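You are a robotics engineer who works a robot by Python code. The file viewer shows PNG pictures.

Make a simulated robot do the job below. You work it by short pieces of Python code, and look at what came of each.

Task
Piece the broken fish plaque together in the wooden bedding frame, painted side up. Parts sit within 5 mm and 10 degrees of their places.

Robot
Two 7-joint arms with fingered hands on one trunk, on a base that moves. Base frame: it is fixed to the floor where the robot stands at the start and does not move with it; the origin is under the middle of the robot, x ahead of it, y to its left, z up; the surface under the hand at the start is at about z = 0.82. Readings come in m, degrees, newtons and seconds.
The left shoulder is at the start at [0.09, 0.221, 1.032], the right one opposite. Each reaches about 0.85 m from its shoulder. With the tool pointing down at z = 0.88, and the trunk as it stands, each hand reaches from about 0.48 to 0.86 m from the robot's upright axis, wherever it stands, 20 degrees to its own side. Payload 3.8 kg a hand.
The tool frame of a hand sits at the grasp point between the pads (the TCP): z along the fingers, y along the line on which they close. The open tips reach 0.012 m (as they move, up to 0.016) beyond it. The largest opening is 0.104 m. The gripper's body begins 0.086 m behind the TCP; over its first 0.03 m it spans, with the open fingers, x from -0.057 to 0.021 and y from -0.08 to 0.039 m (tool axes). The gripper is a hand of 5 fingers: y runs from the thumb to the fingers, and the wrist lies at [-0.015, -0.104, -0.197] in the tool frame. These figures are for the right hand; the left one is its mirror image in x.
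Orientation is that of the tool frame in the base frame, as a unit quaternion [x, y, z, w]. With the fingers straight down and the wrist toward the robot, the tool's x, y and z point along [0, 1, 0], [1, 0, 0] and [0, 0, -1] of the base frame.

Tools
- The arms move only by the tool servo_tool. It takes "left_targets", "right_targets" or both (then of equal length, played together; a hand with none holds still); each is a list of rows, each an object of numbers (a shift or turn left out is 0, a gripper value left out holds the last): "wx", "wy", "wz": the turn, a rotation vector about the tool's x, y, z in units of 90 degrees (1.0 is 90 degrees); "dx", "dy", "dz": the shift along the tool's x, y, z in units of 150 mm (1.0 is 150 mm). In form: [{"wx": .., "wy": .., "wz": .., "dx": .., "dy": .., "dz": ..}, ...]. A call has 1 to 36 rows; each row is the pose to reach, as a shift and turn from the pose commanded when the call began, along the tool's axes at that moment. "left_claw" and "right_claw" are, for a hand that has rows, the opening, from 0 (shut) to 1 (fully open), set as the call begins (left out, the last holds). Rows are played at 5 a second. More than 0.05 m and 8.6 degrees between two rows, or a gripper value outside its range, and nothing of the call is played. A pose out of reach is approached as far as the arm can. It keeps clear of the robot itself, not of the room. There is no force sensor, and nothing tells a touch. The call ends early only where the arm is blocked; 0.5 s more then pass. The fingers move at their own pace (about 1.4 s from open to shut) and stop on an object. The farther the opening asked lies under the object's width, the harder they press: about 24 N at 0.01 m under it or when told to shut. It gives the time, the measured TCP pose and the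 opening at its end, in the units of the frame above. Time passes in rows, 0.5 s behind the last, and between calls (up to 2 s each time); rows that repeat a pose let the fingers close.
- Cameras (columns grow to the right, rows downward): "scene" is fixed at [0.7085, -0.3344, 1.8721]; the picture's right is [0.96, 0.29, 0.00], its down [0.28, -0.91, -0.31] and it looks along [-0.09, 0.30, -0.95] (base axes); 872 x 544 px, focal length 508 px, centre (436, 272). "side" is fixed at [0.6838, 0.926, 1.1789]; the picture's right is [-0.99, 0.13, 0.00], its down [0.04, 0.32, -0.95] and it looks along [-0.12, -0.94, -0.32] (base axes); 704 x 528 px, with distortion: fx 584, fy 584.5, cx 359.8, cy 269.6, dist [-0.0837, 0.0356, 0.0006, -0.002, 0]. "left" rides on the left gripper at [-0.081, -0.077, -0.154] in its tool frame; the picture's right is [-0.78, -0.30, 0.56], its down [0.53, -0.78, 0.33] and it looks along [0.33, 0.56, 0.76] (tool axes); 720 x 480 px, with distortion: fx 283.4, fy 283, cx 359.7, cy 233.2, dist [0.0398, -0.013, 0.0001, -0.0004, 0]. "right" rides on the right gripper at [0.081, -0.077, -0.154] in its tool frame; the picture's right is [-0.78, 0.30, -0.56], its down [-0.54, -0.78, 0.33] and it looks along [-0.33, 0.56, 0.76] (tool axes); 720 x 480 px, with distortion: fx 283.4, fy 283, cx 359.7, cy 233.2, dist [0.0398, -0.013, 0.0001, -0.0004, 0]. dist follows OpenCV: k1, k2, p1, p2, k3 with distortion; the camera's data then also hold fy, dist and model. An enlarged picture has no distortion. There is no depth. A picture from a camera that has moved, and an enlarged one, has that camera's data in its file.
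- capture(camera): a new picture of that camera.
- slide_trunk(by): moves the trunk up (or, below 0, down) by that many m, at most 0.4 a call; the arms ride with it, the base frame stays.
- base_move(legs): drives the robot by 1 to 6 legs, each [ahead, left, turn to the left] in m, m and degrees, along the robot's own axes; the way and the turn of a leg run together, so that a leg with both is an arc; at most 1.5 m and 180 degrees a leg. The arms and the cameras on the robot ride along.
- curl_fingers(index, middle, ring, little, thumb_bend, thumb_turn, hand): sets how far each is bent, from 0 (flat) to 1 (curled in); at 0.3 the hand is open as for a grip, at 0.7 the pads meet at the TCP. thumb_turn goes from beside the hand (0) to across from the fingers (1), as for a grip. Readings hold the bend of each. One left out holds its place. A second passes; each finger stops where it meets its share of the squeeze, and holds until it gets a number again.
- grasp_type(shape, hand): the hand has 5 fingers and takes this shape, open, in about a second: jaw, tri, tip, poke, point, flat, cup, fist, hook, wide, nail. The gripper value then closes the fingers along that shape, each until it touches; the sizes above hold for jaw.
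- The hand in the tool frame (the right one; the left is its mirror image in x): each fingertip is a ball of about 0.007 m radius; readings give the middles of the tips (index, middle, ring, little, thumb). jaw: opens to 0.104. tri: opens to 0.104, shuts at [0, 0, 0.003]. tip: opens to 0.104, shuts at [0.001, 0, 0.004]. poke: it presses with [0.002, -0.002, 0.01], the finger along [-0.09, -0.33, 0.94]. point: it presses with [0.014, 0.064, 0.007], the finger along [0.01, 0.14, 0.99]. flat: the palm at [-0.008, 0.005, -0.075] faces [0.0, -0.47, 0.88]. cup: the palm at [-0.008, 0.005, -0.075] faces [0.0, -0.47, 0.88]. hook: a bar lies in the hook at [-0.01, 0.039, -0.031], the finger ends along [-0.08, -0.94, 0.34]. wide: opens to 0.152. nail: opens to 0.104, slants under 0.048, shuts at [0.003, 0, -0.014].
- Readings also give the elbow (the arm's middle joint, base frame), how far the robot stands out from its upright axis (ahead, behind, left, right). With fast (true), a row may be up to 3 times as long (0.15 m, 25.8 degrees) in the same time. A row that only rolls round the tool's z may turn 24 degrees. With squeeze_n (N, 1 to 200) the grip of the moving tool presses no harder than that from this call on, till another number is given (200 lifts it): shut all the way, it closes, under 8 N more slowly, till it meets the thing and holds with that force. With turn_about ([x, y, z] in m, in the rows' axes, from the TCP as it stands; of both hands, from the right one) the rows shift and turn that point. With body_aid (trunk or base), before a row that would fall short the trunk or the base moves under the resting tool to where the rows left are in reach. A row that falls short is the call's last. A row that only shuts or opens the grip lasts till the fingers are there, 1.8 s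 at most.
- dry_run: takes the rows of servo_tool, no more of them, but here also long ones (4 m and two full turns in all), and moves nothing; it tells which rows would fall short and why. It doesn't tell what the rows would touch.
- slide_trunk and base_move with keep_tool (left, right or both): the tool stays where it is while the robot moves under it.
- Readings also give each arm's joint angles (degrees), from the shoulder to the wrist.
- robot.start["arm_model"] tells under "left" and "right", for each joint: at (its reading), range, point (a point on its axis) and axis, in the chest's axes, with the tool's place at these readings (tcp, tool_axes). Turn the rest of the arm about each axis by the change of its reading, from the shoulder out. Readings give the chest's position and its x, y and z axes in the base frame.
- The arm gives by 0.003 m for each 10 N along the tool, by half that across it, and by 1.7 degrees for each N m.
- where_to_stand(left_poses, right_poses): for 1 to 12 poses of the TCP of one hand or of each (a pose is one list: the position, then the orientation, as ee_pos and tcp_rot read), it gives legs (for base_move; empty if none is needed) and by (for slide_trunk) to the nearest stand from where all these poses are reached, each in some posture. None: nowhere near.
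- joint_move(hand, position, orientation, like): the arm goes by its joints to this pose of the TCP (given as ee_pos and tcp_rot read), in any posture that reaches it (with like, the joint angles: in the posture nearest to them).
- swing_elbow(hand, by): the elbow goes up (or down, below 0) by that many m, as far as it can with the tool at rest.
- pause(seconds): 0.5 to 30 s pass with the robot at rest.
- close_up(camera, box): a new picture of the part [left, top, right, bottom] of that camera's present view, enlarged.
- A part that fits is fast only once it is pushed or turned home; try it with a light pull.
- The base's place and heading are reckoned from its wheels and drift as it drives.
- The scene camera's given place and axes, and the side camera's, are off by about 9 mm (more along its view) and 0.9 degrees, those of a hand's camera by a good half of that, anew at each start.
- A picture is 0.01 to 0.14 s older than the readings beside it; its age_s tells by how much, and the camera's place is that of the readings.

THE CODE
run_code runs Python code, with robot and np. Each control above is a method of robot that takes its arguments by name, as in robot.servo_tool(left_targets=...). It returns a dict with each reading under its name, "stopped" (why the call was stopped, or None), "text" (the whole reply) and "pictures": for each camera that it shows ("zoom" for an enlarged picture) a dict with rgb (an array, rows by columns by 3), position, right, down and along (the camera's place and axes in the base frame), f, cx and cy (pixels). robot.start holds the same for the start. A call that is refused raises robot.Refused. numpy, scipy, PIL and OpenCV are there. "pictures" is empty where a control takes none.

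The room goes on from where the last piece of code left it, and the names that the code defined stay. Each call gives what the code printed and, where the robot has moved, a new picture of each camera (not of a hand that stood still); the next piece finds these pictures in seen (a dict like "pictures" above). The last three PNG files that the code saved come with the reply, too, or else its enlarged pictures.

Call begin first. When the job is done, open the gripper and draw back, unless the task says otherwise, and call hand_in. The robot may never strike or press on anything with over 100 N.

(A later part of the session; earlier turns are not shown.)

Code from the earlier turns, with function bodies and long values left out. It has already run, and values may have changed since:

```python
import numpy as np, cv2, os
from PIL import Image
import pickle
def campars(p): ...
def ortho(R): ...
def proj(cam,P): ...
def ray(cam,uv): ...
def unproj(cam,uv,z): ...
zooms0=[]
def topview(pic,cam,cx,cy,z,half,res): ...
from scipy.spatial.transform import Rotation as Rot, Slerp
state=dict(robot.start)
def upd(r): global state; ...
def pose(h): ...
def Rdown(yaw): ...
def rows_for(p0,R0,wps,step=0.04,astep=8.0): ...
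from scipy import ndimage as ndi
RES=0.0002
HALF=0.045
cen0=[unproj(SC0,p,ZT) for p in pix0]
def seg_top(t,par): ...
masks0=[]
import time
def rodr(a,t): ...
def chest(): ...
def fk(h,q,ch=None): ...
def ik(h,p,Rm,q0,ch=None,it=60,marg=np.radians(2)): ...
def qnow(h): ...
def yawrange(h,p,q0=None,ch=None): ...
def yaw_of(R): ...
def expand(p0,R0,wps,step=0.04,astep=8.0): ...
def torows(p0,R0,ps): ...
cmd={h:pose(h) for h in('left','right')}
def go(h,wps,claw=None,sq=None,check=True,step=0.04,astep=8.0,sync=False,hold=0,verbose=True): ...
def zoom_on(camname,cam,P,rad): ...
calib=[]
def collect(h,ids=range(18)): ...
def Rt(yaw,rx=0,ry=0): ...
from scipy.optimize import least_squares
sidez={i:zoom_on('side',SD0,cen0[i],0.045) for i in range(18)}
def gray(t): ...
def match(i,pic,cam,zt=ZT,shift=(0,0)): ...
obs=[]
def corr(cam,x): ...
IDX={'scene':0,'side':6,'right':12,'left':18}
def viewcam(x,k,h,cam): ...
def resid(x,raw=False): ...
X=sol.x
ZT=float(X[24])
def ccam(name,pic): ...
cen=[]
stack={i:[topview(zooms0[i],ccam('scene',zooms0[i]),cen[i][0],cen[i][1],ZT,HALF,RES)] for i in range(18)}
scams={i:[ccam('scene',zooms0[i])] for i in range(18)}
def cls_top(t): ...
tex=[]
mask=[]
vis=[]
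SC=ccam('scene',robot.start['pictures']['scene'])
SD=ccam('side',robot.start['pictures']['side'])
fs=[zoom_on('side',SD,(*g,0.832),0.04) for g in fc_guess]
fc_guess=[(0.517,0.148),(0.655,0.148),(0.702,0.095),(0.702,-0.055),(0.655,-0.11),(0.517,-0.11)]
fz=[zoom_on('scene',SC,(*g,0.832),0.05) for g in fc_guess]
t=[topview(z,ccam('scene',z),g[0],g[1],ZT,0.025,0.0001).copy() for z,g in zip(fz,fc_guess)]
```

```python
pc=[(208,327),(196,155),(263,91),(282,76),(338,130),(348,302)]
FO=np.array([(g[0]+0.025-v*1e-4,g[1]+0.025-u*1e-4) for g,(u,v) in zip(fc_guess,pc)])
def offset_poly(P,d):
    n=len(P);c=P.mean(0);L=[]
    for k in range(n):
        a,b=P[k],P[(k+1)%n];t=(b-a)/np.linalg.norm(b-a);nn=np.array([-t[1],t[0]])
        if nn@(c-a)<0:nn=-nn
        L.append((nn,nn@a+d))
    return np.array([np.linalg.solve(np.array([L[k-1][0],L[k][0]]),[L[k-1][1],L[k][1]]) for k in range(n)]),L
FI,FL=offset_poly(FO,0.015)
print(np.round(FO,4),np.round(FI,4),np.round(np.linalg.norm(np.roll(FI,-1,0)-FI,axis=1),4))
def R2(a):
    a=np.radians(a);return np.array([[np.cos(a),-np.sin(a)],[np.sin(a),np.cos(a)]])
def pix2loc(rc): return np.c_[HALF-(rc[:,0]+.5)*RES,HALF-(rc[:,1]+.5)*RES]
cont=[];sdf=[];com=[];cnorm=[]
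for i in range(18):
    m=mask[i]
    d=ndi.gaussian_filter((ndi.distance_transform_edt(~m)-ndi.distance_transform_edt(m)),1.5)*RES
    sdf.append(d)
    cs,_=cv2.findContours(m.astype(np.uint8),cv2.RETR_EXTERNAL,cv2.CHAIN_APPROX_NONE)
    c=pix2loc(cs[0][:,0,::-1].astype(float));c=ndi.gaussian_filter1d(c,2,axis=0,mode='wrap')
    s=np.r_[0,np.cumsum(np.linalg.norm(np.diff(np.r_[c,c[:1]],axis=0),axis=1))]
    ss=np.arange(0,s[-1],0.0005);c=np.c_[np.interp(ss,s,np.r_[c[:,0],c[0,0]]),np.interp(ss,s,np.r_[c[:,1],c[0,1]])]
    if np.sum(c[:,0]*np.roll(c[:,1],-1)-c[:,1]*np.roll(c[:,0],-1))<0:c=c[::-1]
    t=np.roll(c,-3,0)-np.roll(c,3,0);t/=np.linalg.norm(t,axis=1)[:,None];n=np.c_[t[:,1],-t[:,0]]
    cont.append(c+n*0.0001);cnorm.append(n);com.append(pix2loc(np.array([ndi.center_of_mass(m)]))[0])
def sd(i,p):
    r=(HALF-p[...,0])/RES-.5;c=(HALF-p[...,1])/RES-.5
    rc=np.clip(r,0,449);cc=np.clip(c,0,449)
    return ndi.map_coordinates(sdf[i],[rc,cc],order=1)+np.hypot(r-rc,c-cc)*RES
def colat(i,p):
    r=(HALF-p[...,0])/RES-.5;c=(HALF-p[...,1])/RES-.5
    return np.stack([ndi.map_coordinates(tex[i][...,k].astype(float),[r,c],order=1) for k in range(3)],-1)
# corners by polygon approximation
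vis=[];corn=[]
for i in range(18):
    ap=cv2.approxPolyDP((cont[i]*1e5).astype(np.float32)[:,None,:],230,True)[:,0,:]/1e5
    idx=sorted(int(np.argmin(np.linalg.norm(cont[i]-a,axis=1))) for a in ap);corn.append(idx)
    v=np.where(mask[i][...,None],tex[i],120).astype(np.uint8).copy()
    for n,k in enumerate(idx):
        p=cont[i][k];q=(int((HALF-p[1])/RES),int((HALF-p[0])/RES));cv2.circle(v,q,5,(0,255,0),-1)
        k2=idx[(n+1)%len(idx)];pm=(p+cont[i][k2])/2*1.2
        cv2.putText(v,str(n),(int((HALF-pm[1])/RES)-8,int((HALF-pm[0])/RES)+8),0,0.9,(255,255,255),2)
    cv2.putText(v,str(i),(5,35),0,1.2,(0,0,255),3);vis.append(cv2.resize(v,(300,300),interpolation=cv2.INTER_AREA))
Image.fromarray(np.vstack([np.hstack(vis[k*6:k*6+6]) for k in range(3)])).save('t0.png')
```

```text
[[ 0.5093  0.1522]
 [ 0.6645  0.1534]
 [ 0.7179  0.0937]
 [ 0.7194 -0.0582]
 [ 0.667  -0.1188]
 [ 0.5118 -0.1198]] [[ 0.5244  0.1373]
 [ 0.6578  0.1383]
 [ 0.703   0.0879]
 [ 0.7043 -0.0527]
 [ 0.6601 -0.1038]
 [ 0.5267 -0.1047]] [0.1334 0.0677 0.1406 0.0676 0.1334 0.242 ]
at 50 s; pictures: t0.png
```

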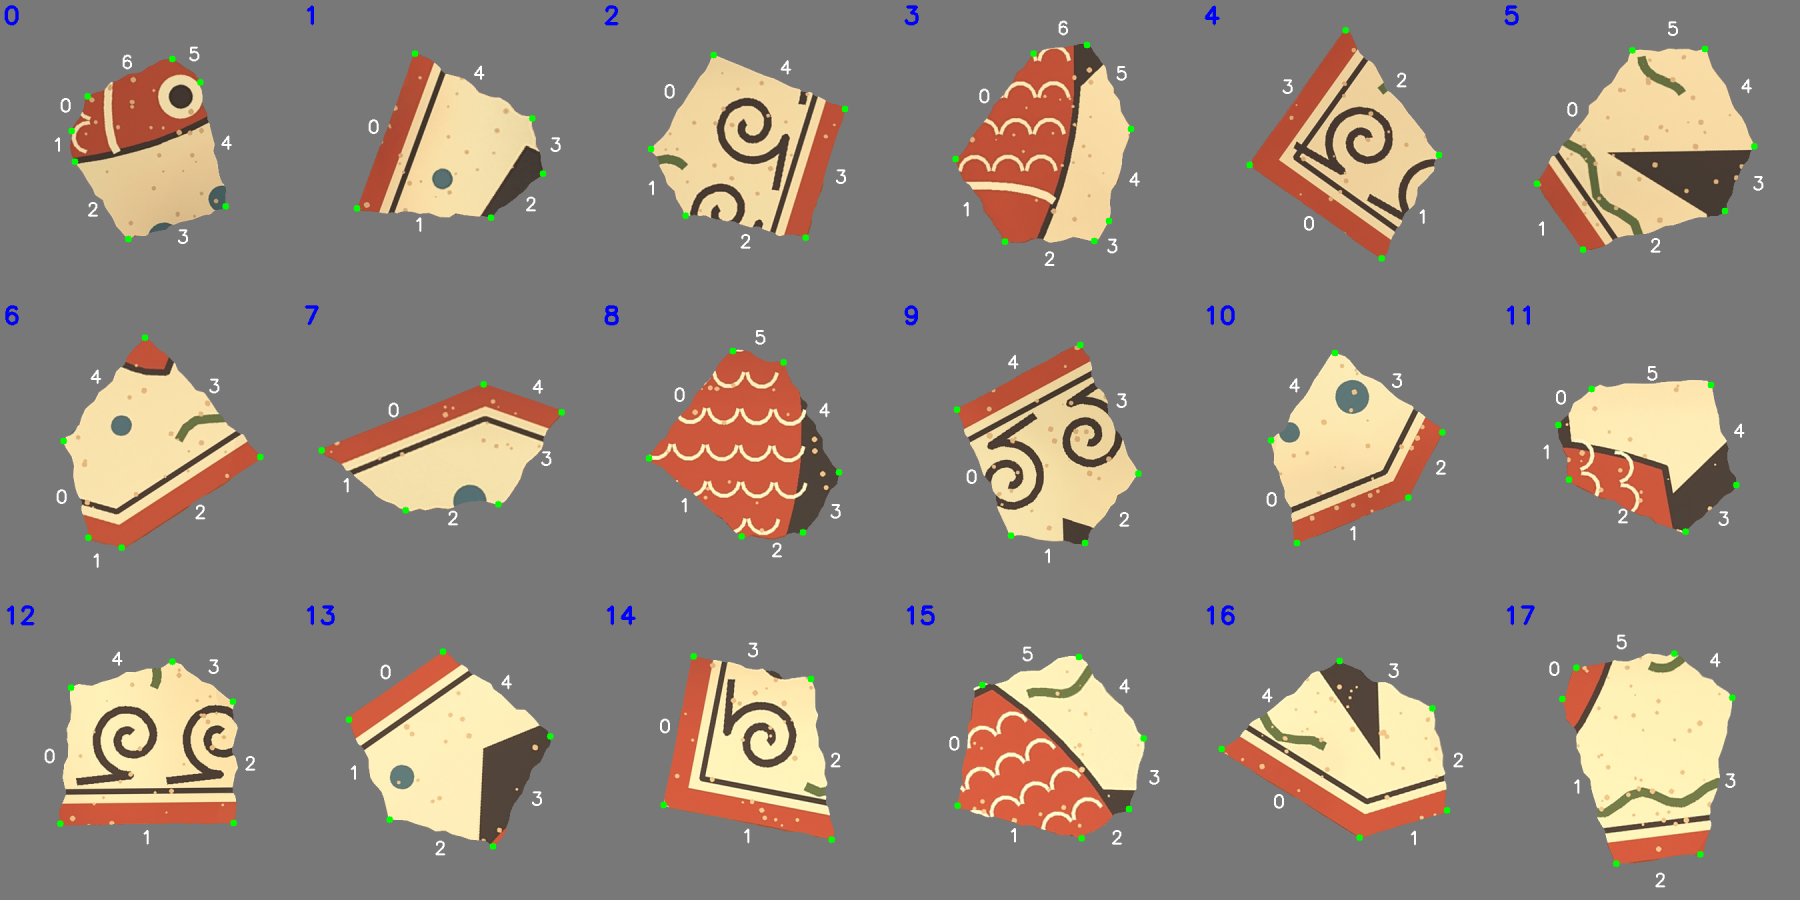

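```python
rim={1:[0],2:[3],4:[0,3],5:[1],6:[1,2],7:[0,4],9:[4],10:[1,2],12:[1],13:[0],14:[0,1],16:[0,1],17:[2]}
def edge(i,a,b=None):
    idx=corn[i];n=len(cont[i]);k0=idx[a];k1=idx[((a if b is None else b)+1)%len(idx)]
    return np.arange(k0,k1+1 if k1>k0 else k1+n+1)%n
E=[]
for i in range(18):
    n=len(corn[i])
    for a in range(n):
        if a in rim.get(i,[]):continue
        E.append((i,a,a))
        if (a+1)%n not in rim.get(i,[]):E.append((i,a,(a+1)%n))
def kabsch(A,B):
    a,b=A.mean(0),B.mean(0);H=(A-a).T@(B-b);th=np.arctan2(H[0,1]-H[1,0],H[0,0]+H[1,1]);R=R2(np.degrees(th));return np.degrees(th),b-R@a
G=0.001
off=[cont[i]+cnorm[i]*G for i in range(18)]
colin=[colat(i,cont[i]-cnorm[i]*0.0008) for i in range(18)]
res=[]
for e in E:
    if e[1]!=e[2]:continue
    ia=edge(*e)[3:-3]
    if len(ia)<22:continue
    A=off[e[0]][ia];best=[]
    for j in range(18):
        if j==e[0]:continue
        n=len(off[j]);bb=(9,)
        for s in range(n):
            ib=(s-np.arange(len(ia)))%n
            B=off[j][ib];th,t=kabsch(B,A);d=B@R2(th).T+t-A
            r=np.sqrt((d**2).sum(1).mean())*1000
            if r>1.0:continue
            c=np.abs(colin[e[0]][ia]-colin[j][ib]).mean()
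            sc=r+c/80
            if sc<bb[0]:bb=(sc,j,r,c,th,t,[a for a in range(len(corn[j])) if ib[len(ib)//2] in edge(j,a)][0])
        if len(bb)>1:best.append(bb)
    best.sort(key=lambda b:b[0]);res.append((e,best[:3]))
    print(e[:2],len(ia)//2+3,'|',' ; '.join('%d.%d r%.2f c%.0f th%.0f'%(b[1],b[6],b[2],b[3],b[4]) for b in best[:3]))
```

```text
(0, 2) 29 | 2.4 r0.20 c11 th-34 ; 4.2 r0.39 c13 th-3 ; 3.4 r0.36 c18 th49
(0, 3) 32 | 2.4 r0.25 c46 th41 ; 4.2 r0.41 c43 th71 ; 14.1 r0.23 c58 th-150
(0, 4) 39 | 2.4 r0.31 c41 th125 ; 5.2 r0.51 c31 th-91 ; 4.2 r0.43 c46 th155
(0, 6) 29 | 1.0 r0.36 c12 th136 ; 4.0 r0.33 c15 th61 ; 2.3 r0.32 c18 th-48
(1, 1) 41 | 13.4 r0.38 c20 th35 ; 17.1 r0.34 c29 th-110 ; 5.0 r0.50 c20 th-56
(1, 2) 21 | 13.3 r0.32 c8 th159 ; 5.3 r0.23 c16 th154 ; 8.3 r0.34 c9 th159
(1, 3) 17 | 9.1 r0.26 c5 th-71 ; 5.2 r0.36 c6 th-88 ; 3.5 r0.38 c6 th166
(1, 4) 42 | 10.3 r0.53 c9 th-174 ; 2.4 r0.57 c17 th173 ; 6.4 r0.66 c11 th98
(2, 0) 34 | 5.4 r0.37 c8 th-61 ; 3.4 r0.42 c6 th-18 ; 11.5 r0.30 c15 th-126
(2, 1) 23 | 5.0 r0.39 c5 th-118 ; 4.2 r0.41 c4 th-13 ; 9.2 r0.31 c17 th66
(2, 2) 38 | 4.1 r0.51 c42 th107 ; 5.2 r0.42 c54 th152 ; 12.2 r0.64 c37 th77
(2, 4) 43 | 5.0 r0.41 c16 th105 ; 4.2 r0.47 c19 th-150 ; 1.4 r0.58 c17 th-173
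(3, 0) 40 | 8.0 r0.23 c23 th-178 ; 7.0 r0.21 c25 th-147 ; 12.1 r0.20 c26 th53
(3, 1) 30 | 2.3 r0.32 c22 th49 ; 7.0 r0.35 c19 th-79 ; 10.1 r0.35 c21 th100
(3, 2) 28 | 6.3 r0.58 c7 th49 ; 17.5 r0.52 c17 th-7 ; 14.3 r0.59 c25 th14
(3, 4) 29 | 5.4 r0.38 c3 th137 ; 2.0 r0.43 c7 th17 ; 11.5 r0.40 c9 th71
(3, 5) 29 | 9.2 r0.38 c6 th-117 ; 6.4 r0.40 c11 th63 ; 2.4 r0.37 c25 th136
(3, 6) 17 | 12.1 r0.18 c38 th8 ; 15.1 r0.25 c33 th23 ; 8.0 r0.27 c33 th136
(4, 1) 37 | 5.0 r0.59 c26 th7 ; 0.4 r0.55 c35 th138 ; 6.3 r0.48 c43 th107
(4, 2) 48 | 17.3 r0.43 c25 th-133 ; 2.4 r0.66 c20 th149 ; 5.2 r0.54 c32 th-68
(5, 0) 50 | 14.2 r0.41 c26 th-44 ; 17.3 r0.45 c29 th-26 ; 6.3 r0.45 c41 th-80
(5, 2) 45 | 16.4 r0.43 c26 th-23 ; 4.2 r0.46 c35 th68 ; 17.1 r0.49 c37 th-92
(5, 3) 22 | 1.2 r0.24 c19 th-154 ; 11.3 r0.28 c18 th-156 ; 13.3 r0.32 c23 th-177
(5, 4) 33 | 11.5 r0.33 c8 th114 ; 3.4 r0.38 c4 th-138 ; 2.0 r0.37 c8 th61
(5, 5) 22 | 12.3 r0.24 c3 th-145 ; 11.5 r0.24 c6 th178 ; 10.0 r0.28 c3 th75
(6, 0) 31 | 10.3 r0.39 c9 th-41 ; 7.1 r0.53 c5 th141 ; 1.1 r0.46 c11 th107
(6, 3) 51 | 17.1 r0.48 c31 th26 ; 5.0 r0.44 c43 th80 ; 4.2 r0.50 c51 th-173
(6, 4) 41 | 13.4 r0.42 c27 th-91 ; 17.1 r0.45 c25 th125 ; 16.4 r0.42 c28 th-167
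(7, 1) 32 | 6.0 r0.53 c5 th-141 ; 5.0 r0.40 c21 th-91 ; 10.0 r0.57 c9 th-143
(7, 2) 29 | 0.3 r0.41 c36 th170 ; 5.2 r0.43 c35 th173 ; 17.3 r0.38 c42 th108
(7, 3) 35 | 13.1 r0.46 c16 th-55 ; 1.1 r0.55 c9 th-119 ; 10.3 r0.57 c11 th93
(8, 0) 42 | 12.1 r0.28 c9 th52 ; 6.2 r0.29 c11 th19 ; 16.0 r0.27 c12 th84
(8, 1) 37 | 12.1 r0.26 c8 th139 ; 16.0 r0.25 c10 th171 ; 14.0 r0.24 c12 th-120
(8, 2) 19 | 6.2 r0.44 c15 th152 ; 17.2 r0.43 c17 th177 ; 16.0 r0.50 c14 th-144
(8, 3) 22 | 13.3 r0.35 c3 th179 ; 11.3 r0.27 c9 th-161 ; 1.2 r0.35 c9 th-160
(8, 4) 38 | 13.3 r0.53 c20 th-127 ; 1.0 r0.56 c31 th46 ; 4.0 r0.56 c34 th-29
(8, 5) 17 | 2.3 r0.41 c4 th-93 ; 7.0 r0.42 c3 th138 ; 10.2 r0.43 c3 th-83
(9, 0) 42 | 5.0 r0.37 c40 th-120 ; 12.0 r0.53 c30 th-152 ; 6.3 r0.41 c42 th-20
(9, 1) 23 | 11.4 r0.34 c9 th69 ; 15.3 r0.32 c13 th96 ; 6.4 r0.37 c13 th-59
(9, 2) 27 | 3.5 r0.34 c6 th117 ; 1.1 r0.39 c6 th-127 ; 5.2 r0.45 c4 th-144
(9, 3) 44 | 2.4 r0.57 c32 th135 ; 5.2 r0.76 c35 th-82 ; 6.3 r0.65 c46 th161
(10, 0) 33 | 16.2 r0.43 c15 th7 ; 2.4 r0.43 c17 th-53 ; 9.0 r0.40 c24 th171
(10, 3) 41 | 17.1 r0.41 c14 th36 ; 12.0 r0.54 c4 th59 ; 1.4 r0.52 c9 th174
(10, 4) 34 | 17.3 r0.45 c13 th-23 ; 11.5 r0.37 c21 th-127 ; 2.4 r0.35 c28 th-101
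(11, 0) 15 | 14.3 r0.35 c6 th-121 ; 9.0 r0.29 c16 th115 ; 1.3 r0.35 c12 th-55
(11, 1) 17 | 8.2 r0.42 c10 th92 ; 13.3 r0.41 c19 th35 ; 15.2 r0.43 c19 th69
(11, 2) 39 | 16.0 r0.30 c14 th-172 ; 12.1 r0.29 c16 th155 ; 14.0 r0.30 c15 th-103
(11, 3) 21 | 8.3 r0.26 c9 th161 ; 13.3 r0.32 c8 th161 ; 1.2 r0.29 c14 th-179
(11, 4) 32 | 16.3 r0.52 c5 th130 ; 6.3 r0.55 c22 th149 ; 17.5 r0.56 c22 th94
(11, 5) 37 | 2.0 r0.33 c15 th126 ; 5.4 r0.45 c7 th-114 ; 3.4 r0.44 c10 th-72
(12, 0) 42 | 10.3 r0.54 c4 th-59 ; 17.3 r0.54 c19 th5 ; 6.4 r0.61 c14 th-148
(12, 2) 38 | 16.4 r0.57 c38 th51 ; 14.3 r0.56 c42 th103 ; 6.3 r0.66 c35 th138
(12, 3) 22 | 5.5 r0.24 c3 th145 ; 10.0 r0.27 c4 th40 ; 11.5 r0.26 c5 th142
(12, 4) 32 | 17.1 r0.39 c8 th87 ; 15.4 r0.40 c8 th-115 ; 11.5 r0.38 c16 th-169
(13, 1) 33 | 7.3 r0.46 c16 th55 ; 16.4 r0.53 c13 th-106 ; 15.5 r0.48 c19 th-86
(13, 2) 33 | 17.3 r0.47 c7 th85 ; 10.3 r0.43 c15 th21 ; 11.5 r0.33 c24 th-18
(13, 3) 38 | 8.4 r0.51 c21 th127 ; 1.0 r0.56 c34 th-7 ; 4.3 r0.56 c35 th8
(13, 4) 43 | 1.1 r0.37 c19 th-35 ; 10.3 r0.44 c21 th179 ; 6.3 r0.41 c29 th-171
(14, 2) 50 | 5.0 r0.40 c27 th44 ; 17.1 r0.56 c27 th-10 ; 4.2 r0.55 c34 th151
(14, 3) 37 | 6.4 r0.56 c30 th115 ; 1.1 r0.62 c27 th-10 ; 10.4 r0.53 c35 th110
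(15, 0) 39 | 14.1 r0.27 c28 th93 ; 12.1 r0.26 c30 th81 ; 16.0 r0.29 c31 th113
(15, 1) 39 | 14.1 r0.24 c26 th177 ; 12.1 r0.23 c29 th165 ; 16.0 r0.25 c29 th-162
(15, 2) 17 | 14.1 r0.37 c16 th-135 ; 17.2 r0.37 c16 th-155 ; 16.0 r0.40 c15 th-113
(15, 3) 22 | 13.2 r0.37 c5 th-90 ; 9.1 r0.34 c13 th-96 ; 17.4 r0.28 c20 th113
(15, 4) 32 | 12.4 r0.38 c8 th115 ; 17.3 r0.51 c6 th-131 ; 11.5 r0.35 c22 th126
(15, 5) 32 | 17.3 r0.59 c6 th-60 ; 13.4 r0.67 c3 th-122 ; 10.3 r0.49 c19 th-125
(16, 2) 32 | 10.0 r0.43 c15 th-7 ; 12.0 r0.60 c8 th13 ; 14.2 r0.38 c25 th-180
(16, 3) 32 | 11.4 r0.51 c5 th-130 ; 6.4 r0.59 c23 th103 ; 13.4 r0.51 c37 th-167
(16, 4) 46 | 5.2 r0.44 c26 th23 ; 6.3 r0.53 c21 th-95 ; 12.0 r0.53 c43 th133
(17, 1) 54 | 6.3 r0.56 c31 th-26 ; 14.2 r0.59 c38 th10 ; 5.0 r0.54 c46 th-126
(17, 3) 49 | 4.2 r0.43 c25 th133 ; 5.0 r0.43 c29 th26 ; 12.0 r0.83 c15 th-5
(17, 4) 22 | 12.4 r0.30 c3 th129 ; 2.1 r0.23 c17 th27 ; 6.3 r0.31 c11 th-170
(17, 5) 31 | 6.4 r0.53 c10 th137 ; 3.2 r0.44 c25 th7 ; 11.4 r0.56 c19 th-94
at 50 s; pictures: none, as the robot has not moved
```

```python
pairs=[((4,2),(17,3)),((17,1),(6,3)),((14,2),(5,0)),((5,2),(16,4)),((16,2),(10,0)),((10,3),(1,4)),((1,1),(13,4)),((13,1),(7,3)),((7,1),(6,0)),
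((4,1),(2,2)),((2,4),(9,3)),((9,0),(12,0)),((12,2),(14,3)),((17,4),(2,1)),((2,0),(3,4,)),((3,5),(9,2)),((9,1),(15,3)),((12,4),(15,4)),((12,3),(5,5)),((15,5),(5,4)),
((11,4),(16,3)),((11,5),(10,4)),((11,0),(1,3)),((11,1),(8,2)),((11,2),(15,0)),((11,3),(5,3)),((15,1),(8,1)),((8,0),(3,0)),((15,2),(3,6)),((3,1),(0,6)),((3,2),(17,5)),((0,4),(6,4)),((0,3),(7,2)),((0,2),(13,2)),((13,3),(8,4)),((1,2),(8,3))]
# walls: 0 left,1 top-left,2 top,3 top-right,4 right,5 bottom
rimw=[(4,0,5),(4,3,0),(2,3,5),(9,4,5),(12,1,5),(14,0,5),(14,1,4),(5,1,4),(16,0,4),(16,1,3),(10,1,3),(10,2,2),(1,0,2),(13,0,2),(7,4,2),(7,0,1),(6,1,1),(6,2,0),(17,2,0)]
def eline(i,a):
    P=cont[i][edge(i,a)];Q=P[4:-4];c=Q.mean(0);t=np.linalg.svd(Q-c)[2][0]
    if t@(P[-1]-P[0])<0:t=-t
    return c+t*((P[0]-c)@t),c+t*((P[-1]-c)@t),np.array([t[1],-t[0]])
EL={(i,a):eline(i,a) for i in range(18) for a in range(len(corn[i]))}
def tr(q,p): return p@R2(q[2]).T+q[:2]
def res2(x,wt=0.25):
    Q=x[:54].reshape(18,3);g,c=x[54:56];out=[]
    for A,B in pairs:
        a0,a1,na=EL[A];b0,b1,nb=EL[B];qa,qb=Q[A[0]],Q[B[0]]
        n=R2(qa[2])@na-R2(qb[2])@nb;n/=np.linalg.norm(n)+1e-9;t=np.array([-n[1],n[0]])
        for pa,pb in((a0,b1),(a1,b0)):
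            d=tr(qb,pb)-tr(qa,pa);out+=[d@n-g,wt*(d@t)]
    for i,a,w in rimw:
        for p in EL[(i,a)][:2]: out.append(3*(FL[w][0]@tr(Q[i],p)-FL[w][1]-c))
    return np.array(out)*1000
Q0=np.zeros((18,3));done={4}
n=EL[(4,0)][2];Q0[4,2]=np.degrees(np.arctan2(-FL[5][0][1],-FL[5][0][0])-np.arctan2(n[1],n[0]));Q0[4,:2]=FI[0]-R2(Q0[4,2])@EL[(4,0)][0]
while len(done)<18:
    for A,B in pairs:
        for A,B in((A,B),(B,A)):
            if A[0] in done and B[0] not in done:
                th,t=kabsch(np.array([EL[B][1],EL[B][0]]),tr(Q0[A[0]],np.array(EL[A][:2])));Q0[B[0]]=[*t,th];done.add(B[0])
s2=least_squares(res2,np.r_[Q0.ravel(),0.002,0.003],x_scale=np.r_[np.tile([.001,.001,1],18),.001,.001],loss='soft_l1',f_scale=0.7)
GOAL=s2.x[:54].reshape(18,3).copy();GOAL[:,2]=(GOAL[:,2]+180)%360-180
print(s2.x[54:],np.sqrt(np.mean(s2.fun**2)));print(np.round(GOAL,4))
FC=np.array([0.614,0.017]);FH=(0.11,0.145)
def w2p(P,res,c=FC,H=FH): P=np.asarray(P);return np.stack([(c[1]+H[1]-P[...,1])/res-.5,(c[0]+H[0]-P[...,0])/res-.5],-1)
def render(Q,ids=None,res=0.0002,label=True):
    nx,ny=int(round(2*FH[0]/res)),int(round(2*FH[1]/res));im=np.full((nx,ny,3),70,np.uint8)
    Xg,Yg=np.meshgrid(FC[0]+FH[0]-(np.arange(nx)+.5)*res,FC[1]+FH[1]-(np.arange(ny)+.5)*res,indexing='ij');P=np.stack([Xg,Yg],-1)
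    for i in(range(18) if ids is None else ids):
        L=(P-Q[i][:2])@R2(Q[i][2]);r=((HALF-L[...,0])/RES-.5).astype(np.float32);c=((HALF-L[...,1])/RES-.5).astype(np.float32)
        m=cv2.remap(mask[i].astype(np.uint8),c,r,cv2.INTER_NEAREST)>0;im[m]=cv2.remap(tex[i],c,r,cv2.INTER_LINEAR)[m]
        if label: cv2.putText(im,str(i),tuple(int(v) for v in w2p(Q[i][:2],res)),0,0.0002/res,(0,0,255),2)
    for Pg in(FI,FO):cv2.polylines(im,[np.round(w2p(Pg,res)).astype(np.int32)],True,(200,140,90),2)
    return im
Image.fromarray(render(GOAL)).save('t0.png')
```

```text
[0.00163474 0.00256883] 0.36123213302320406
[[ 6.400000e-01  7.170000e-02 -1.726431e+02]
 [ 6.812000e-01 -3.300000e-03 -6.903810e+01]
 [ 5.515000e-01  6.400000e-02 -7.270070e+01]
 [ 5.963000e-01  4.610000e-02 -9.033770e+01]
 [ 5.485000e-01  1.127000e-01  3.587420e+01]
 [ 5.944000e-01 -6.780000e-02  1.454247e+02]
 [ 6.343000e-01  1.149000e-01 -1.230264e+02]
 [ 6.781000e-01  8.980000e-02  1.980770e+01]
 [ 6.333000e-01  1.870000e-02  9.194960e+01]
 [ 5.522000e-01  1.860000e-02  1.520172e+02]
 [ 6.795000e-01 -4.670000e-02  1.172370e+02]
 [ 6.384000e-01 -3.450000e-02 -8.978700e+00]
 [ 5.508000e-01 -2.900000e-02 -1.672000e-01]
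 [ 6.753000e-01  4.080000e-02 -3.431460e+01]
 [ 5.514000e-01 -8.030000e-02  1.014113e+02]
 [ 5.982000e-01 -1.310000e-02 -1.148881e+02]
 [ 6.422000e-01 -8.060000e-02  1.223654e+02]
 [ 5.911000e-01  1.025000e-01 -9.744920e+01]]
at 50 s; pictures: t0.png
```

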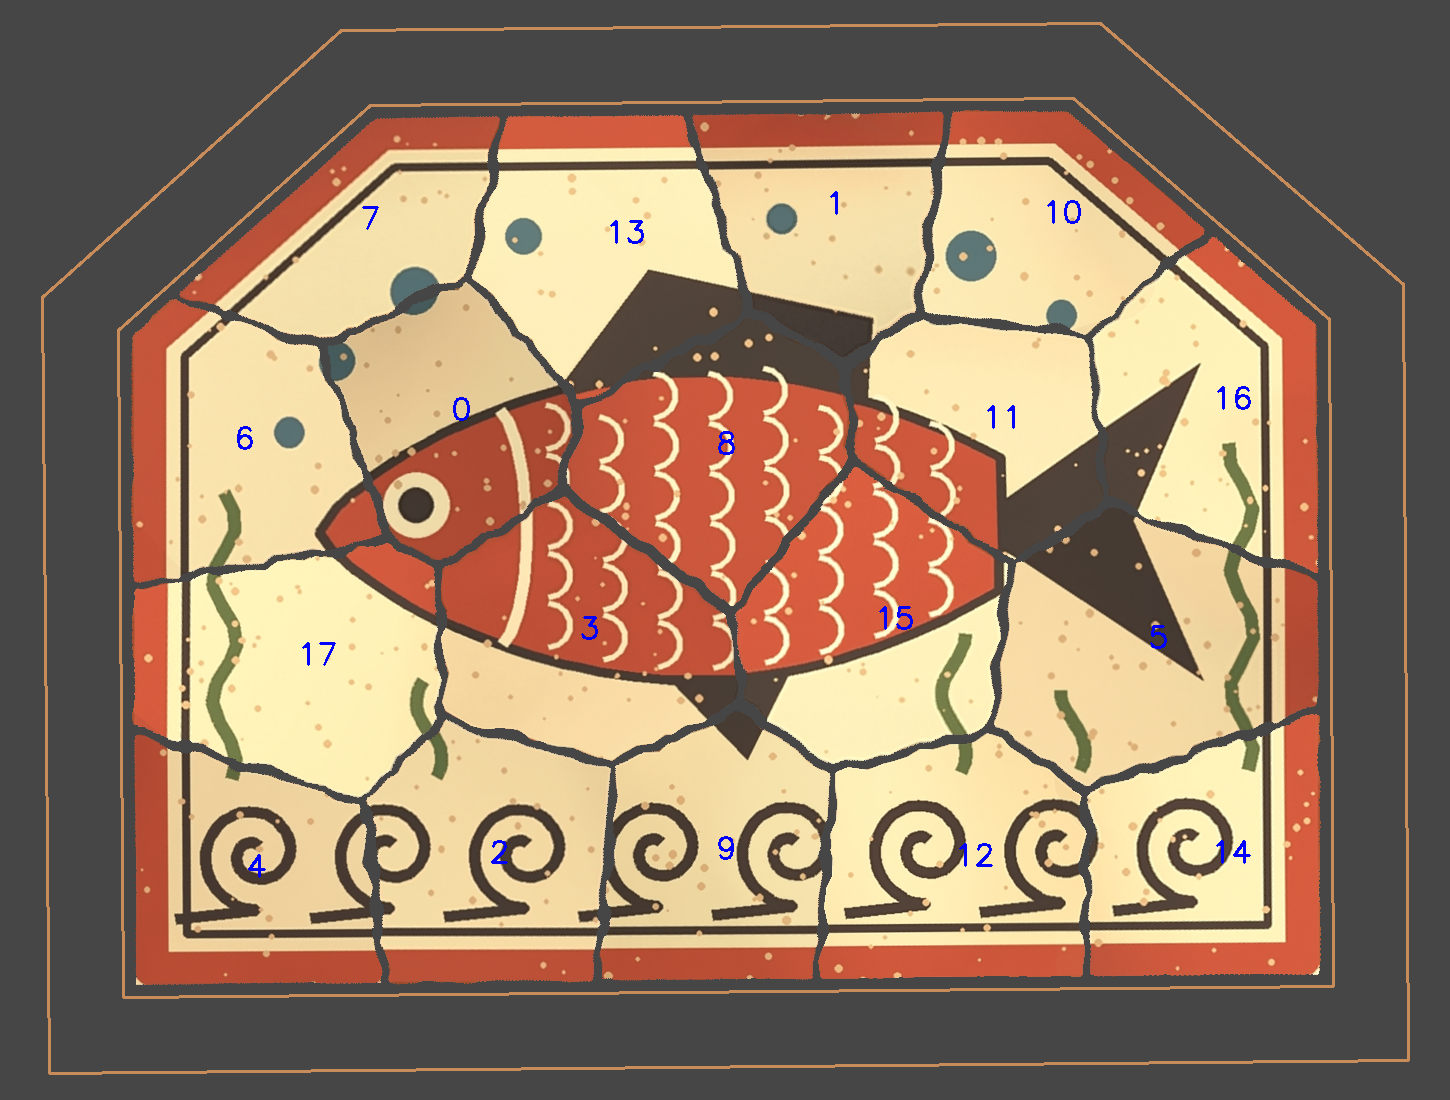

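```python
pickle.dump(dict(X=X,tex=tex,mask=mask,cen=cen,GOAL=GOAL,FO=FO),open('model.pkl','wb'))
go('left',[((0.64,0.36,0.93),Rdown(0))])
tips={};ims=[]
for shape in('tip','tri','nail'):
    upd(robot.grasp_type(shape=shape,hand='left'))
    for c in(0.8,0.65,0.55,0.45,0.35):
        go('left',[cmd['left']],claw=c,check=False,verbose=False,hold=1)
        ft=np.array(state['left_fingertips']);tips[shape,c]=ft
        print(shape,c,state['left_gripper_width'],ft[0],ft[1],ft[4],state['left_bend'])
        if c==0.45:
            z=zoom_on('side',SD,pose('left')[0]+[0,0,0.04],0.075);ims.append(z['rgb'])
            if shape=='tip': zt_=z
Image.fromarray(np.hstack(ims)).save('t0.png')
print({k:v for k,v in zt_.items() if k!='rgb'})
```

```text
left at [0.6414 0.3599 0.9293] yaw 0.1 err mm [ 1.4 -0.1 -0.7] deg [0.   0.16 0.08] w 0.1039 stopped None
tip 0.8 0.0809 [-0.0005  0.048   0.0044] [ 0.009  -0.0041 -0.0471] [-0.0001 -0.0491  0.0036] [0.38, 0.93, 0.95, 0.96, 0.39, 0.99]
tip 0.65 0.0667 [-0.0004  0.0401  0.0042] [ 0.009  -0.0041 -0.0471] [-0.0002 -0.0406  0.0032] [0.44, 0.93, 0.95, 0.96, 0.44, 1.0]
tip 0.55 0.0562 [-0.0001  0.0358  0.0029] [ 0.009  -0.0041 -0.0471] [-0.0004 -0.0362  0.0034] [0.48, 0.93, 0.95, 0.96, 0.49, 1.0]
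tip 0.45 0.0468 [0.     0.0299 0.0036] [ 0.009  -0.0041 -0.0471] [ 0.0001 -0.0309  0.0029] [0.52, 0.93, 0.95, 0.96, 0.52, 1.0]
tip 0.35 0.0359 [-0.0001  0.0255  0.004 ] [ 0.009  -0.0041 -0.0471] [ 0.0008 -0.0263  0.0028] [0.55, 0.93, 0.95, 0.96, 0.55, 1.0]
tri 0.8 0.0829 [-0.0087  0.0486  0.0039] [0.0094 0.0493 0.0036] [-0.0005 -0.049   0.0035] [0.38, 0.38, 0.95, 0.96, 0.39, 0.98]
tri 0.65 0.067 [-0.0097  0.0408  0.0046] [0.009  0.0417 0.0037] [-0.0005 -0.041   0.0027] [0.44, 0.44, 0.95, 0.96, 0.45, 0.99]
tri 0.55 0.0569 [-0.0079  0.0357  0.0036] [0.0097 0.0361 0.0041] [ 0.     -0.0354  0.0035] [0.48, 0.48, 0.95, 0.96, 0.48, 1.0]
tri 0.45 0.0457 [-0.0089  0.0296  0.004 ] [0.0094 0.0304 0.0041] [-0.0001 -0.0298  0.003 ] [0.52, 0.52, 0.95, 0.96, 0.52, 1.0]
tri 0.35 0.0335 [-0.0091  0.0222  0.0041] [0.0086 0.0239 0.0049] [ 0.0002 -0.0228  0.0018] [0.58, 0.57, 0.96, 0.97, 0.57, 1.0]
nail 0.8 0.0832 [0.0001 0.0475 0.0037] [ 0.0087 -0.004  -0.047 ] [-0.0001 -0.0486  0.0025] [0.38, 0.93, 0.95, 0.96, 0.39, 0.99]
nail 0.65 0.0688 [-0.0005  0.039   0.0012] [ 0.0086 -0.0041 -0.0477] [ 0.0015 -0.0393  0.0012] [0.47, 0.93, 0.95, 0.96, 0.43, 1.0]
nail 0.55 0.0565 [ 0.0003  0.0354 -0.0074] [ 0.008  -0.0029 -0.0469] [ 0.0005 -0.0362 -0.0078] [0.53, 0.93, 0.95, 0.96, 0.38, 1.0]
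nail 0.45 0.0474 [-0.0012  0.0297 -0.0135] [ 0.008  -0.0029 -0.0469] [-0.0011 -0.0307 -0.0136] [0.61, 0.93, 0.95, 0.96, 0.39, 1.0]
nail 0.35 0.0369 [-0.0019  0.0251 -0.0149] [ 0.0086 -0.0043 -0.0474] [-0.001  -0.0261 -0.0148] [0.68, 0.93, 0.95, 0.96, 0.45, 1.0]
{'position': array([0.6838, 0.926 , 1.1789]), 'right': array([-0.9919,  0.1273,  0.    ]), 'down': array([ 0.0405,  0.3159, -0.9479]), 'along': array([-0.1207, -0.9402, -0.3185]), 'f': 2122.5, 'cx': 442.3, 'cy': 198.8, 'age_s': 0.129}
at 74 s; pictures: scene, left, side
```

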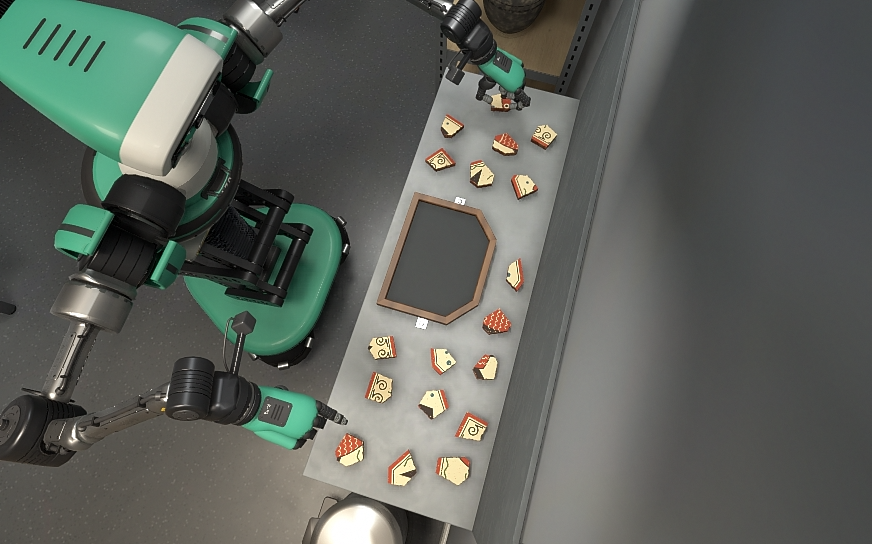

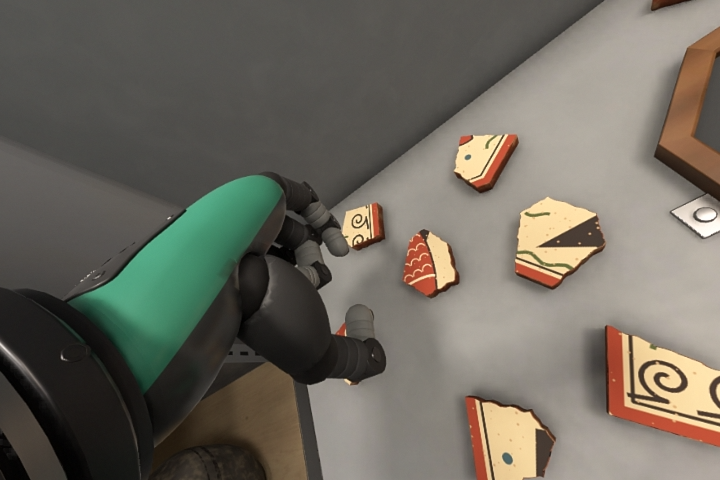

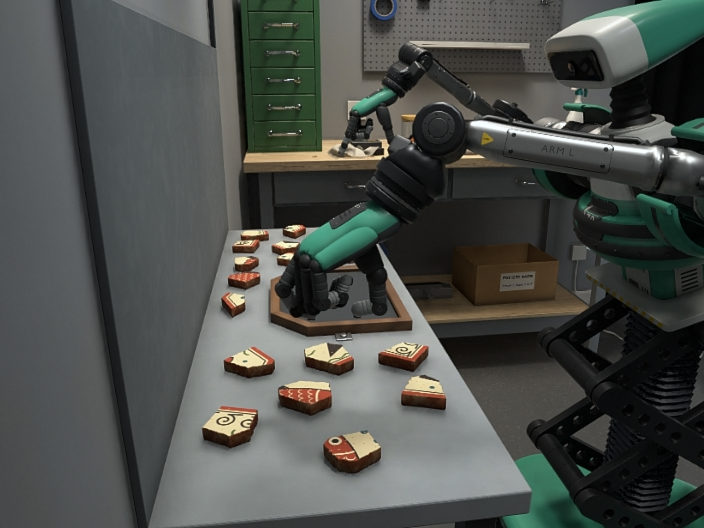

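View /workdir/runs/start0/t0.png

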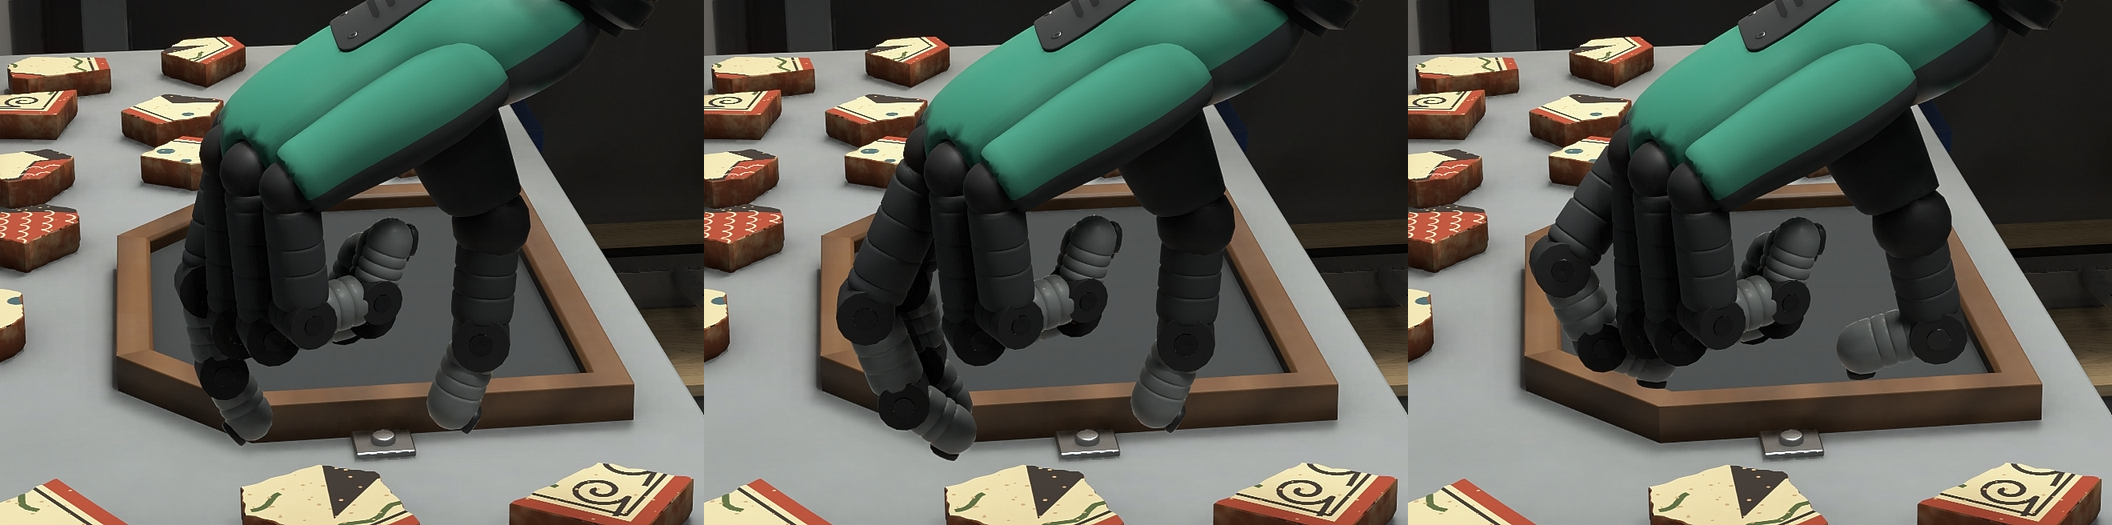

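```python
upd(robot.grasp_type(shape='tip',hand='left'))
go('left',[((0.52,0.36,0.98),Rdown(0))],claw=0.7)
ZB=0.8263  # bed of the frame
NB=sorted({(min(a[0],b[0]),max(a[0],b[0])) for a,b in pairs})
NOM=GOAL.copy()
def gaps(Q,i,j,sub=2):
    P=tr(Q[i],cont[i][::sub]);return sd(j,(P-Q[j][:2])@R2(Q[j][2]))
def wallgap(Q,i,sub=2):
    P=tr(Q[i],cont[i][::sub]);return np.min([P@n-d for n,d in FL],axis=0)
def layout(Q,free,gt=0.0034,wt=0.0016,wdev=0.12):
    free=list(free);Q=Q.copy()
    def f(x):
        Q[free]=x.reshape(-1,3);out=[]
        for i,j in NB:
            if i in free or j in free:
                g=gaps(Q,i,j);g=np.maximum(0,gt-g)*1000;out.append(np.sum(g**6)**(1/6)*1.0 if g.max()>0 else 0);out[-1]=out[-1]**1.5
        for i in free:
            if i in rim:
                P=tr(Q[i],cont[i][::2])
                for n,d in FL:
                    g=np.maximum(0,wt-(P@n-d))*1000;out.append(2.2*np.sum(g**6)**(1/6))
            d=Q[i]-NOM[i];out+=[wdev*d[0]*1000,wdev*d[1]*1000,0.25*d[2]]
        return np.array(out)
    s=least_squares(f,Q[free].ravel(),x_scale=np.tile([.001,.001,1],len(free)),diff_step=None,max_nfev=60)
    Q[free]=s.x.reshape(-1,3);return Q
t0=time.time();GOAL=layout(NOM,range(18));print(time.time()-t0)
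print('nom',np.round([gaps(NOM,i,j).min()*1000 for i,j in NB],1))
print('new',np.round([gaps(GOAL,i,j).min()*1000 for i,j in NB],1))
print('wall',np.round([wallgap(GOAL,i).min()*1000 for i in rim],1))
print(np.round((GOAL-NOM)*[1000,1000,1],1).tolist())
# ---- pose estimator ----
S2=0.0003;N2=300
gx_=HALF-(np.arange(N2)+.5)*S2;LX,LY=np.meshgrid(gx_,gx_,indexing='ij')
TEX=[cv2.resize(t,(N2,N2),interpolation=cv2.INTER_AREA).astype(np.float32) for t in tex]
SDF=[cv2.resize(s,(N2,N2),interpolation=cv2.INTER_AREA) for s in sdf]
def rect(pic,cam,t,Rm):
    P=t+LX[...,None]*Rm[:,0]+LY[...,None]*Rm[:,1]
    uv=(proj(cam,P)-0.5).astype(np.float32);H,W=pic['rgb'].shape[:2]
    I=cv2.remap(pic['rgb'],uv[...,0],uv[...,1],cv2.INTER_LINEAR).astype(np.float32)
    return I,(uv[...,0]>1)&(uv[...,0]<W-2)&(uv[...,1]>1)&(uv[...,1]<H-2),P
def feat(I): return np.stack([I[...,0],I[...,1]],-1)
def fit(i,pic,cam,t0,R0,sig=(3,3,3,3,3,5),search=0.006,rots=(0,),dbg=None):
    """sig: prior sd in mm / deg about base axes. returns t,R,info(6x6, m/rad),quality"""
    t=np.array(t0,float);Rm=np.array(R0,float);T=feat(TEX[i]);M=SDF[i]<-0.0004
    darkT=ndi.binary_dilation(TEX[i][...,0]<130,iterations=2)
    if search:
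        best=(-1,);n=int(search/S2/2);Ts=cv2.GaussianBlur(cv2.resize(TEX[i][...,1],(150,150),interpolation=cv2.INTER_AREA),(0,0),0.8)
        Ms=cv2.resize((SDF[i]<0).astype(np.float32),(150,150),interpolation=cv2.INTER_NEAREST)
        for a in rots:
            Ra=Rm@Rot.from_euler('z',a,degrees=True).as_matrix();I,V,P=rect(pic,cam,t,Ra)
            Is=cv2.copyMakeBorder(cv2.GaussianBlur(cv2.resize(I[...,1],(150,150),interpolation=cv2.INTER_AREA),(0,0),0.8),n,n,n,n,cv2.BORDER_REPLICATE)
            sc=np.nan_to_num(cv2.matchTemplate(Is,Ts,cv2.TM_CCOEFF_NORMED,mask=Ms),nan=0,posinf=0,neginf=0);_,mx,_,loc=cv2.minMaxLoc(sc)
            if mx>best[0]:best=(mx,Ra,loc)
        Rm=best[1];t=t-Rm[:,0]*(best[2][1]-n)*2*S2-Rm[:,1]*(best[2][0]-n)*2*S2
    sg=np.r_[np.array(sig[:3])*1e-3,np.radians(sig[3:])];Pr=np.diag(1/sg**2)
    for s,its in((4,4),(2,4),(1.2,6)):
        for it in range(its):
            I,V,P=rect(pic,cam,t,Rm)
            mx=I.max(-1);grey=((mx-I.min(-1))/(mx+10)<0.13)
            occ=ndi.binary_opening(grey&~darkT&M,iterations=2)
            occ=ndi.binary_dilation(occ,iterations=5)
            W=(M&V&~occ).astype(np.float32)
            if W.sum()<0.15*M.sum(): return None
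            Wb=cv2.GaussianBlur(W,(0,0),s)+1e-6
            Ib=cv2.GaussianBlur(feat(I)*W[...,None],(0,0),s)/Wb[...,None];Tb=cv2.GaussianBlur(T*W[...,None],(0,0),s)/Wb[...,None]
            sel=(W>0)&(Wb>0.6);sel[::2]=False if s>1.5 else sel[::2]
            Pp=P[sel];v=Pp-cam['C'];nz=Rm[:,2];vn=v@nz;d=Pp-t
            ex=Rm[:,0]-np.outer(v@Rm[:,0]/vn,nz);ey=Rm[:,1]-np.outer(v@Rm[:,1]/vn,nz)
            Fx=np.c_[ex,np.cross(d,ex)];Fy=np.c_[ey,np.cross(d,ey)]
            x,y=LX[sel]/0.03,LY[sel]/0.03
            Hs=np.zeros((6,6));bs=np.zeros(6);rs=[];ws=[]
            for ch in range(2):
                Tc=Tb[...,ch][sel];Ic=Ib[...,ch][sel]
                B=np.c_[Tc,Tc*x,Tc*y,Tc*x*x,Tc*x*y,Tc*y*y,np.full_like(Tc,100)];w=np.ones(len(Tc))
                for _ in range(3):
                    co=np.linalg.solve((B*w[:,None]).T@B+1e-3*np.eye(7),(B*w[:,None]).T@Ic);r=Ic-B@co
                    sc=max(6,2.5*np.median(np.abs(r)))*(2 if s>3 else 1.3);w=1/(1+(r/sc)**2)**1.5
                gain=np.c_[np.ones_like(x),x,y,x*x,x*y,y*y]@co[:6]
                g0,g1=np.gradient(Tb[...,ch]);g0i,g1i=np.gradient(Ib[...,ch])
                gx=-(g0[sel]*gain+g0i[sel])/2/S2;gy=-(g1[sel]*gain+g1i[sel])/2/S2
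                J=gx[:,None]*Fx+gy[:,None]*Fy
                J=J-B@np.linalg.solve((B*w[:,None]).T@B+1e-3*np.eye(7),(B*w[:,None]).T@J)
                Hs+=(J*w[:,None]).T@J;bs+=(J*w[:,None]).T@r;rs.append(np.corrcoef(Ic,B@co)[0,1] if co[0]>0.2 else 0);ws.append(w.mean())
            k=1/(8.0**2*60)
            e=np.r_[t-t0,Rot.from_matrix(Rm@np.array(R0).T).as_rotvec()]
            dx=-np.linalg.solve(Hs*k+Pr,bs*k+Pr@e)
            t=t+dx[:3];Rm=Rot.from_rotvec(dx[3:]).as_matrix()@Rm
            if np.abs(dx[:3]).max()<1e-5 and np.abs(dx[3:]).max()<3e-4:break
    if dbg is not None:
        vv=I.astype(np.uint8).copy();cs,_=cv2.findContours((SDF[i]<0).astype(np.uint8),cv2.RETR_EXTERNAL,cv2.CHAIN_APPROX_NONE);cv2.drawContours(vv,cs,-1,(0,255,255),1);cv2.putText(vv,str(i),(5,20),0,0.7,(0,0,255),2);dbg.append(vv)
    return dict(t=t,R=Rm,H=Hs*k,g=bs*k+Hs*k@dx,cc=rs[1],vis=W.sum()/M.sum())
t0=time.time()
for k,h,i,cam,P0,P1 in obs[:12]:
    z=calib[k]['zs'][i];m=fit(i,z,viewcam(X,k,h,cam),cen[i]+[0.002,-0.001,0.001],Rot.from_euler('xyz',[1,-1,2],degrees=True).as_matrix())
    print(k,i,np.round((m['t']-cen[i])*1000,2),np.round(Rot.from_matrix(m['R']).as_rotvec(degrees=True),2),'cc %.3f vis %.2f'%(m['cc'],m['vis']),np.round(np.sqrt(np.diag(np.linalg.inv(m['H'])))*[1e3,1e3,1e3,57,57,57],2))
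print(time.time()-t0)
```

```text
left at [0.5201 0.3596 0.9808] yaw 0.2 err mm [ 0.1 -0.4  0.8] deg [ 0.   -0.16  0.16] w 0.0757 stopped None
17.308573961257935
nom [1.3 1.1 1.2 1.3 1.4 1.2 1.4 1.1 1.2 1.3 1.  0.8 1.7 1.2 0.9 1.  0.9 1.2
 1.6 1.1 1.1 0.8 0.9 0.7 1.1 1.2 1.1 1.3 1.  1.5 0.9 0.8 1.1 0.9 1.1 1.2]
new [2.  2.1 2.4 2.2 2.9 2.  2.4 1.8 2.3 2.  1.9 2.  2.4 2.1 1.7 2.1 2.  2.5
 2.4 2.  2.1 1.9 2.1 1.7 2.  2.3 1.9 2.3 1.9 2.4 1.9 2.1 2.  2.  1.9 2.2]
wall [1.  0.6 0.9 1.2 0.7 0.7 0.9 0.9 0.8 1.2 0.7 0.6 0.8]
[[0.1, 0.7, -0.6], [1.5, -0.3, -0.2], [-1.5, 0.9, 0.3], [-0.6, 0.4, 0.1], [-1.5, 1.6, 0.0], [-0.7, -1.3, 0.4], [0.3, 1.6, 0.3], [1.3, 1.1, 0.2], [0.1, 0.4, -0.2], [-1.5, 0.0, 0.1], [1.2, -1.0, 0.0], [0.3, -0.6, -0.3], [-1.6, -0.9, 0.2], [1.2, 0.3, -0.3], [-1.5, -1.7, 0.2], [-0.7, -0.4, 0.2], [0.2, -1.8, -0.1], [-0.5, 1.4, 0.6]]
0 8 [-0.07 -0.02  0.08] [ 0.01 -0.03  0.02] cc 1.000 vis 1.00 [0.25 0.13 0.27 0.06 0.06 0.05]
0 9 [ 0.03  0.02 -0.24] [-0.05 -0.12 -0.01] cc 1.000 vis 1.00 [0.04 0.02 0.25 0.29 0.35 0.06]
0 10 [ 0.09  0.02 -0.19] [ 0.01 -0.09  0.  ] cc 1.000 vis 1.00 [0.25 0.04 0.4  0.19 0.14 0.1 ]
0 11 [ 0.11  0.05 -0.12] [ 0.08 -0.05  0.06] cc 1.000 vis 1.00 [0.41 0.08 0.44 0.17 0.17 0.12]
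0 12 [ 0.05 -0.03 -0.35] [-0.09 -0.1  -0.01] cc 1.000 vis 1.00 [0.06 0.05 0.23 0.2  0.21 0.04]
0 13 [-0.01 -0.03  0.02] [ 0.02 -0.05 -0.  ] cc 1.000 vis 1.00 [0.19 0.07 0.27 0.16 0.17 0.08]
0 14 [ 0.15 -0.05 -0.15] [ 0.01 -0.06  0.01] cc 1.000 vis 1.00 [0.21 0.06 0.21 0.07 0.06 0.05]
1 10 [ 0.    0.05 -0.36] [ 0.16 -0.04  0.07] cc 1.000 vis 1.00 [0.09 0.06 0.47 0.55 0.49 0.11]
1 12 [-0.03 -0.05 -0.21] [-0.09 -0.08  0.03] cc 0.999 vis 0.98 [0.04 0.05 0.18 0.18 0.17 0.05]
1 13 [-0.04  0.01  0.1 ] [0.08 0.25 0.02] cc 1.000 vis 1.00 [0.06 0.05 0.19 0.35 0.37 0.06]
1 14 [-0.03  0.04  0.01] [-0.02 -0.02  0.03] cc 1.000 vis 1.00 [0.11 0.05 0.18 0.1  0.1  0.05]
1 16 [ 0.   -0.05 -0.1 ] [-0.03 -0.05 -0.03] cc 0.987 vis 1.00 [0.04 0.25 0.31 0.12 0.07 0.06]
8.789015054702759
at 76 s; pictures: scene, left, side
```

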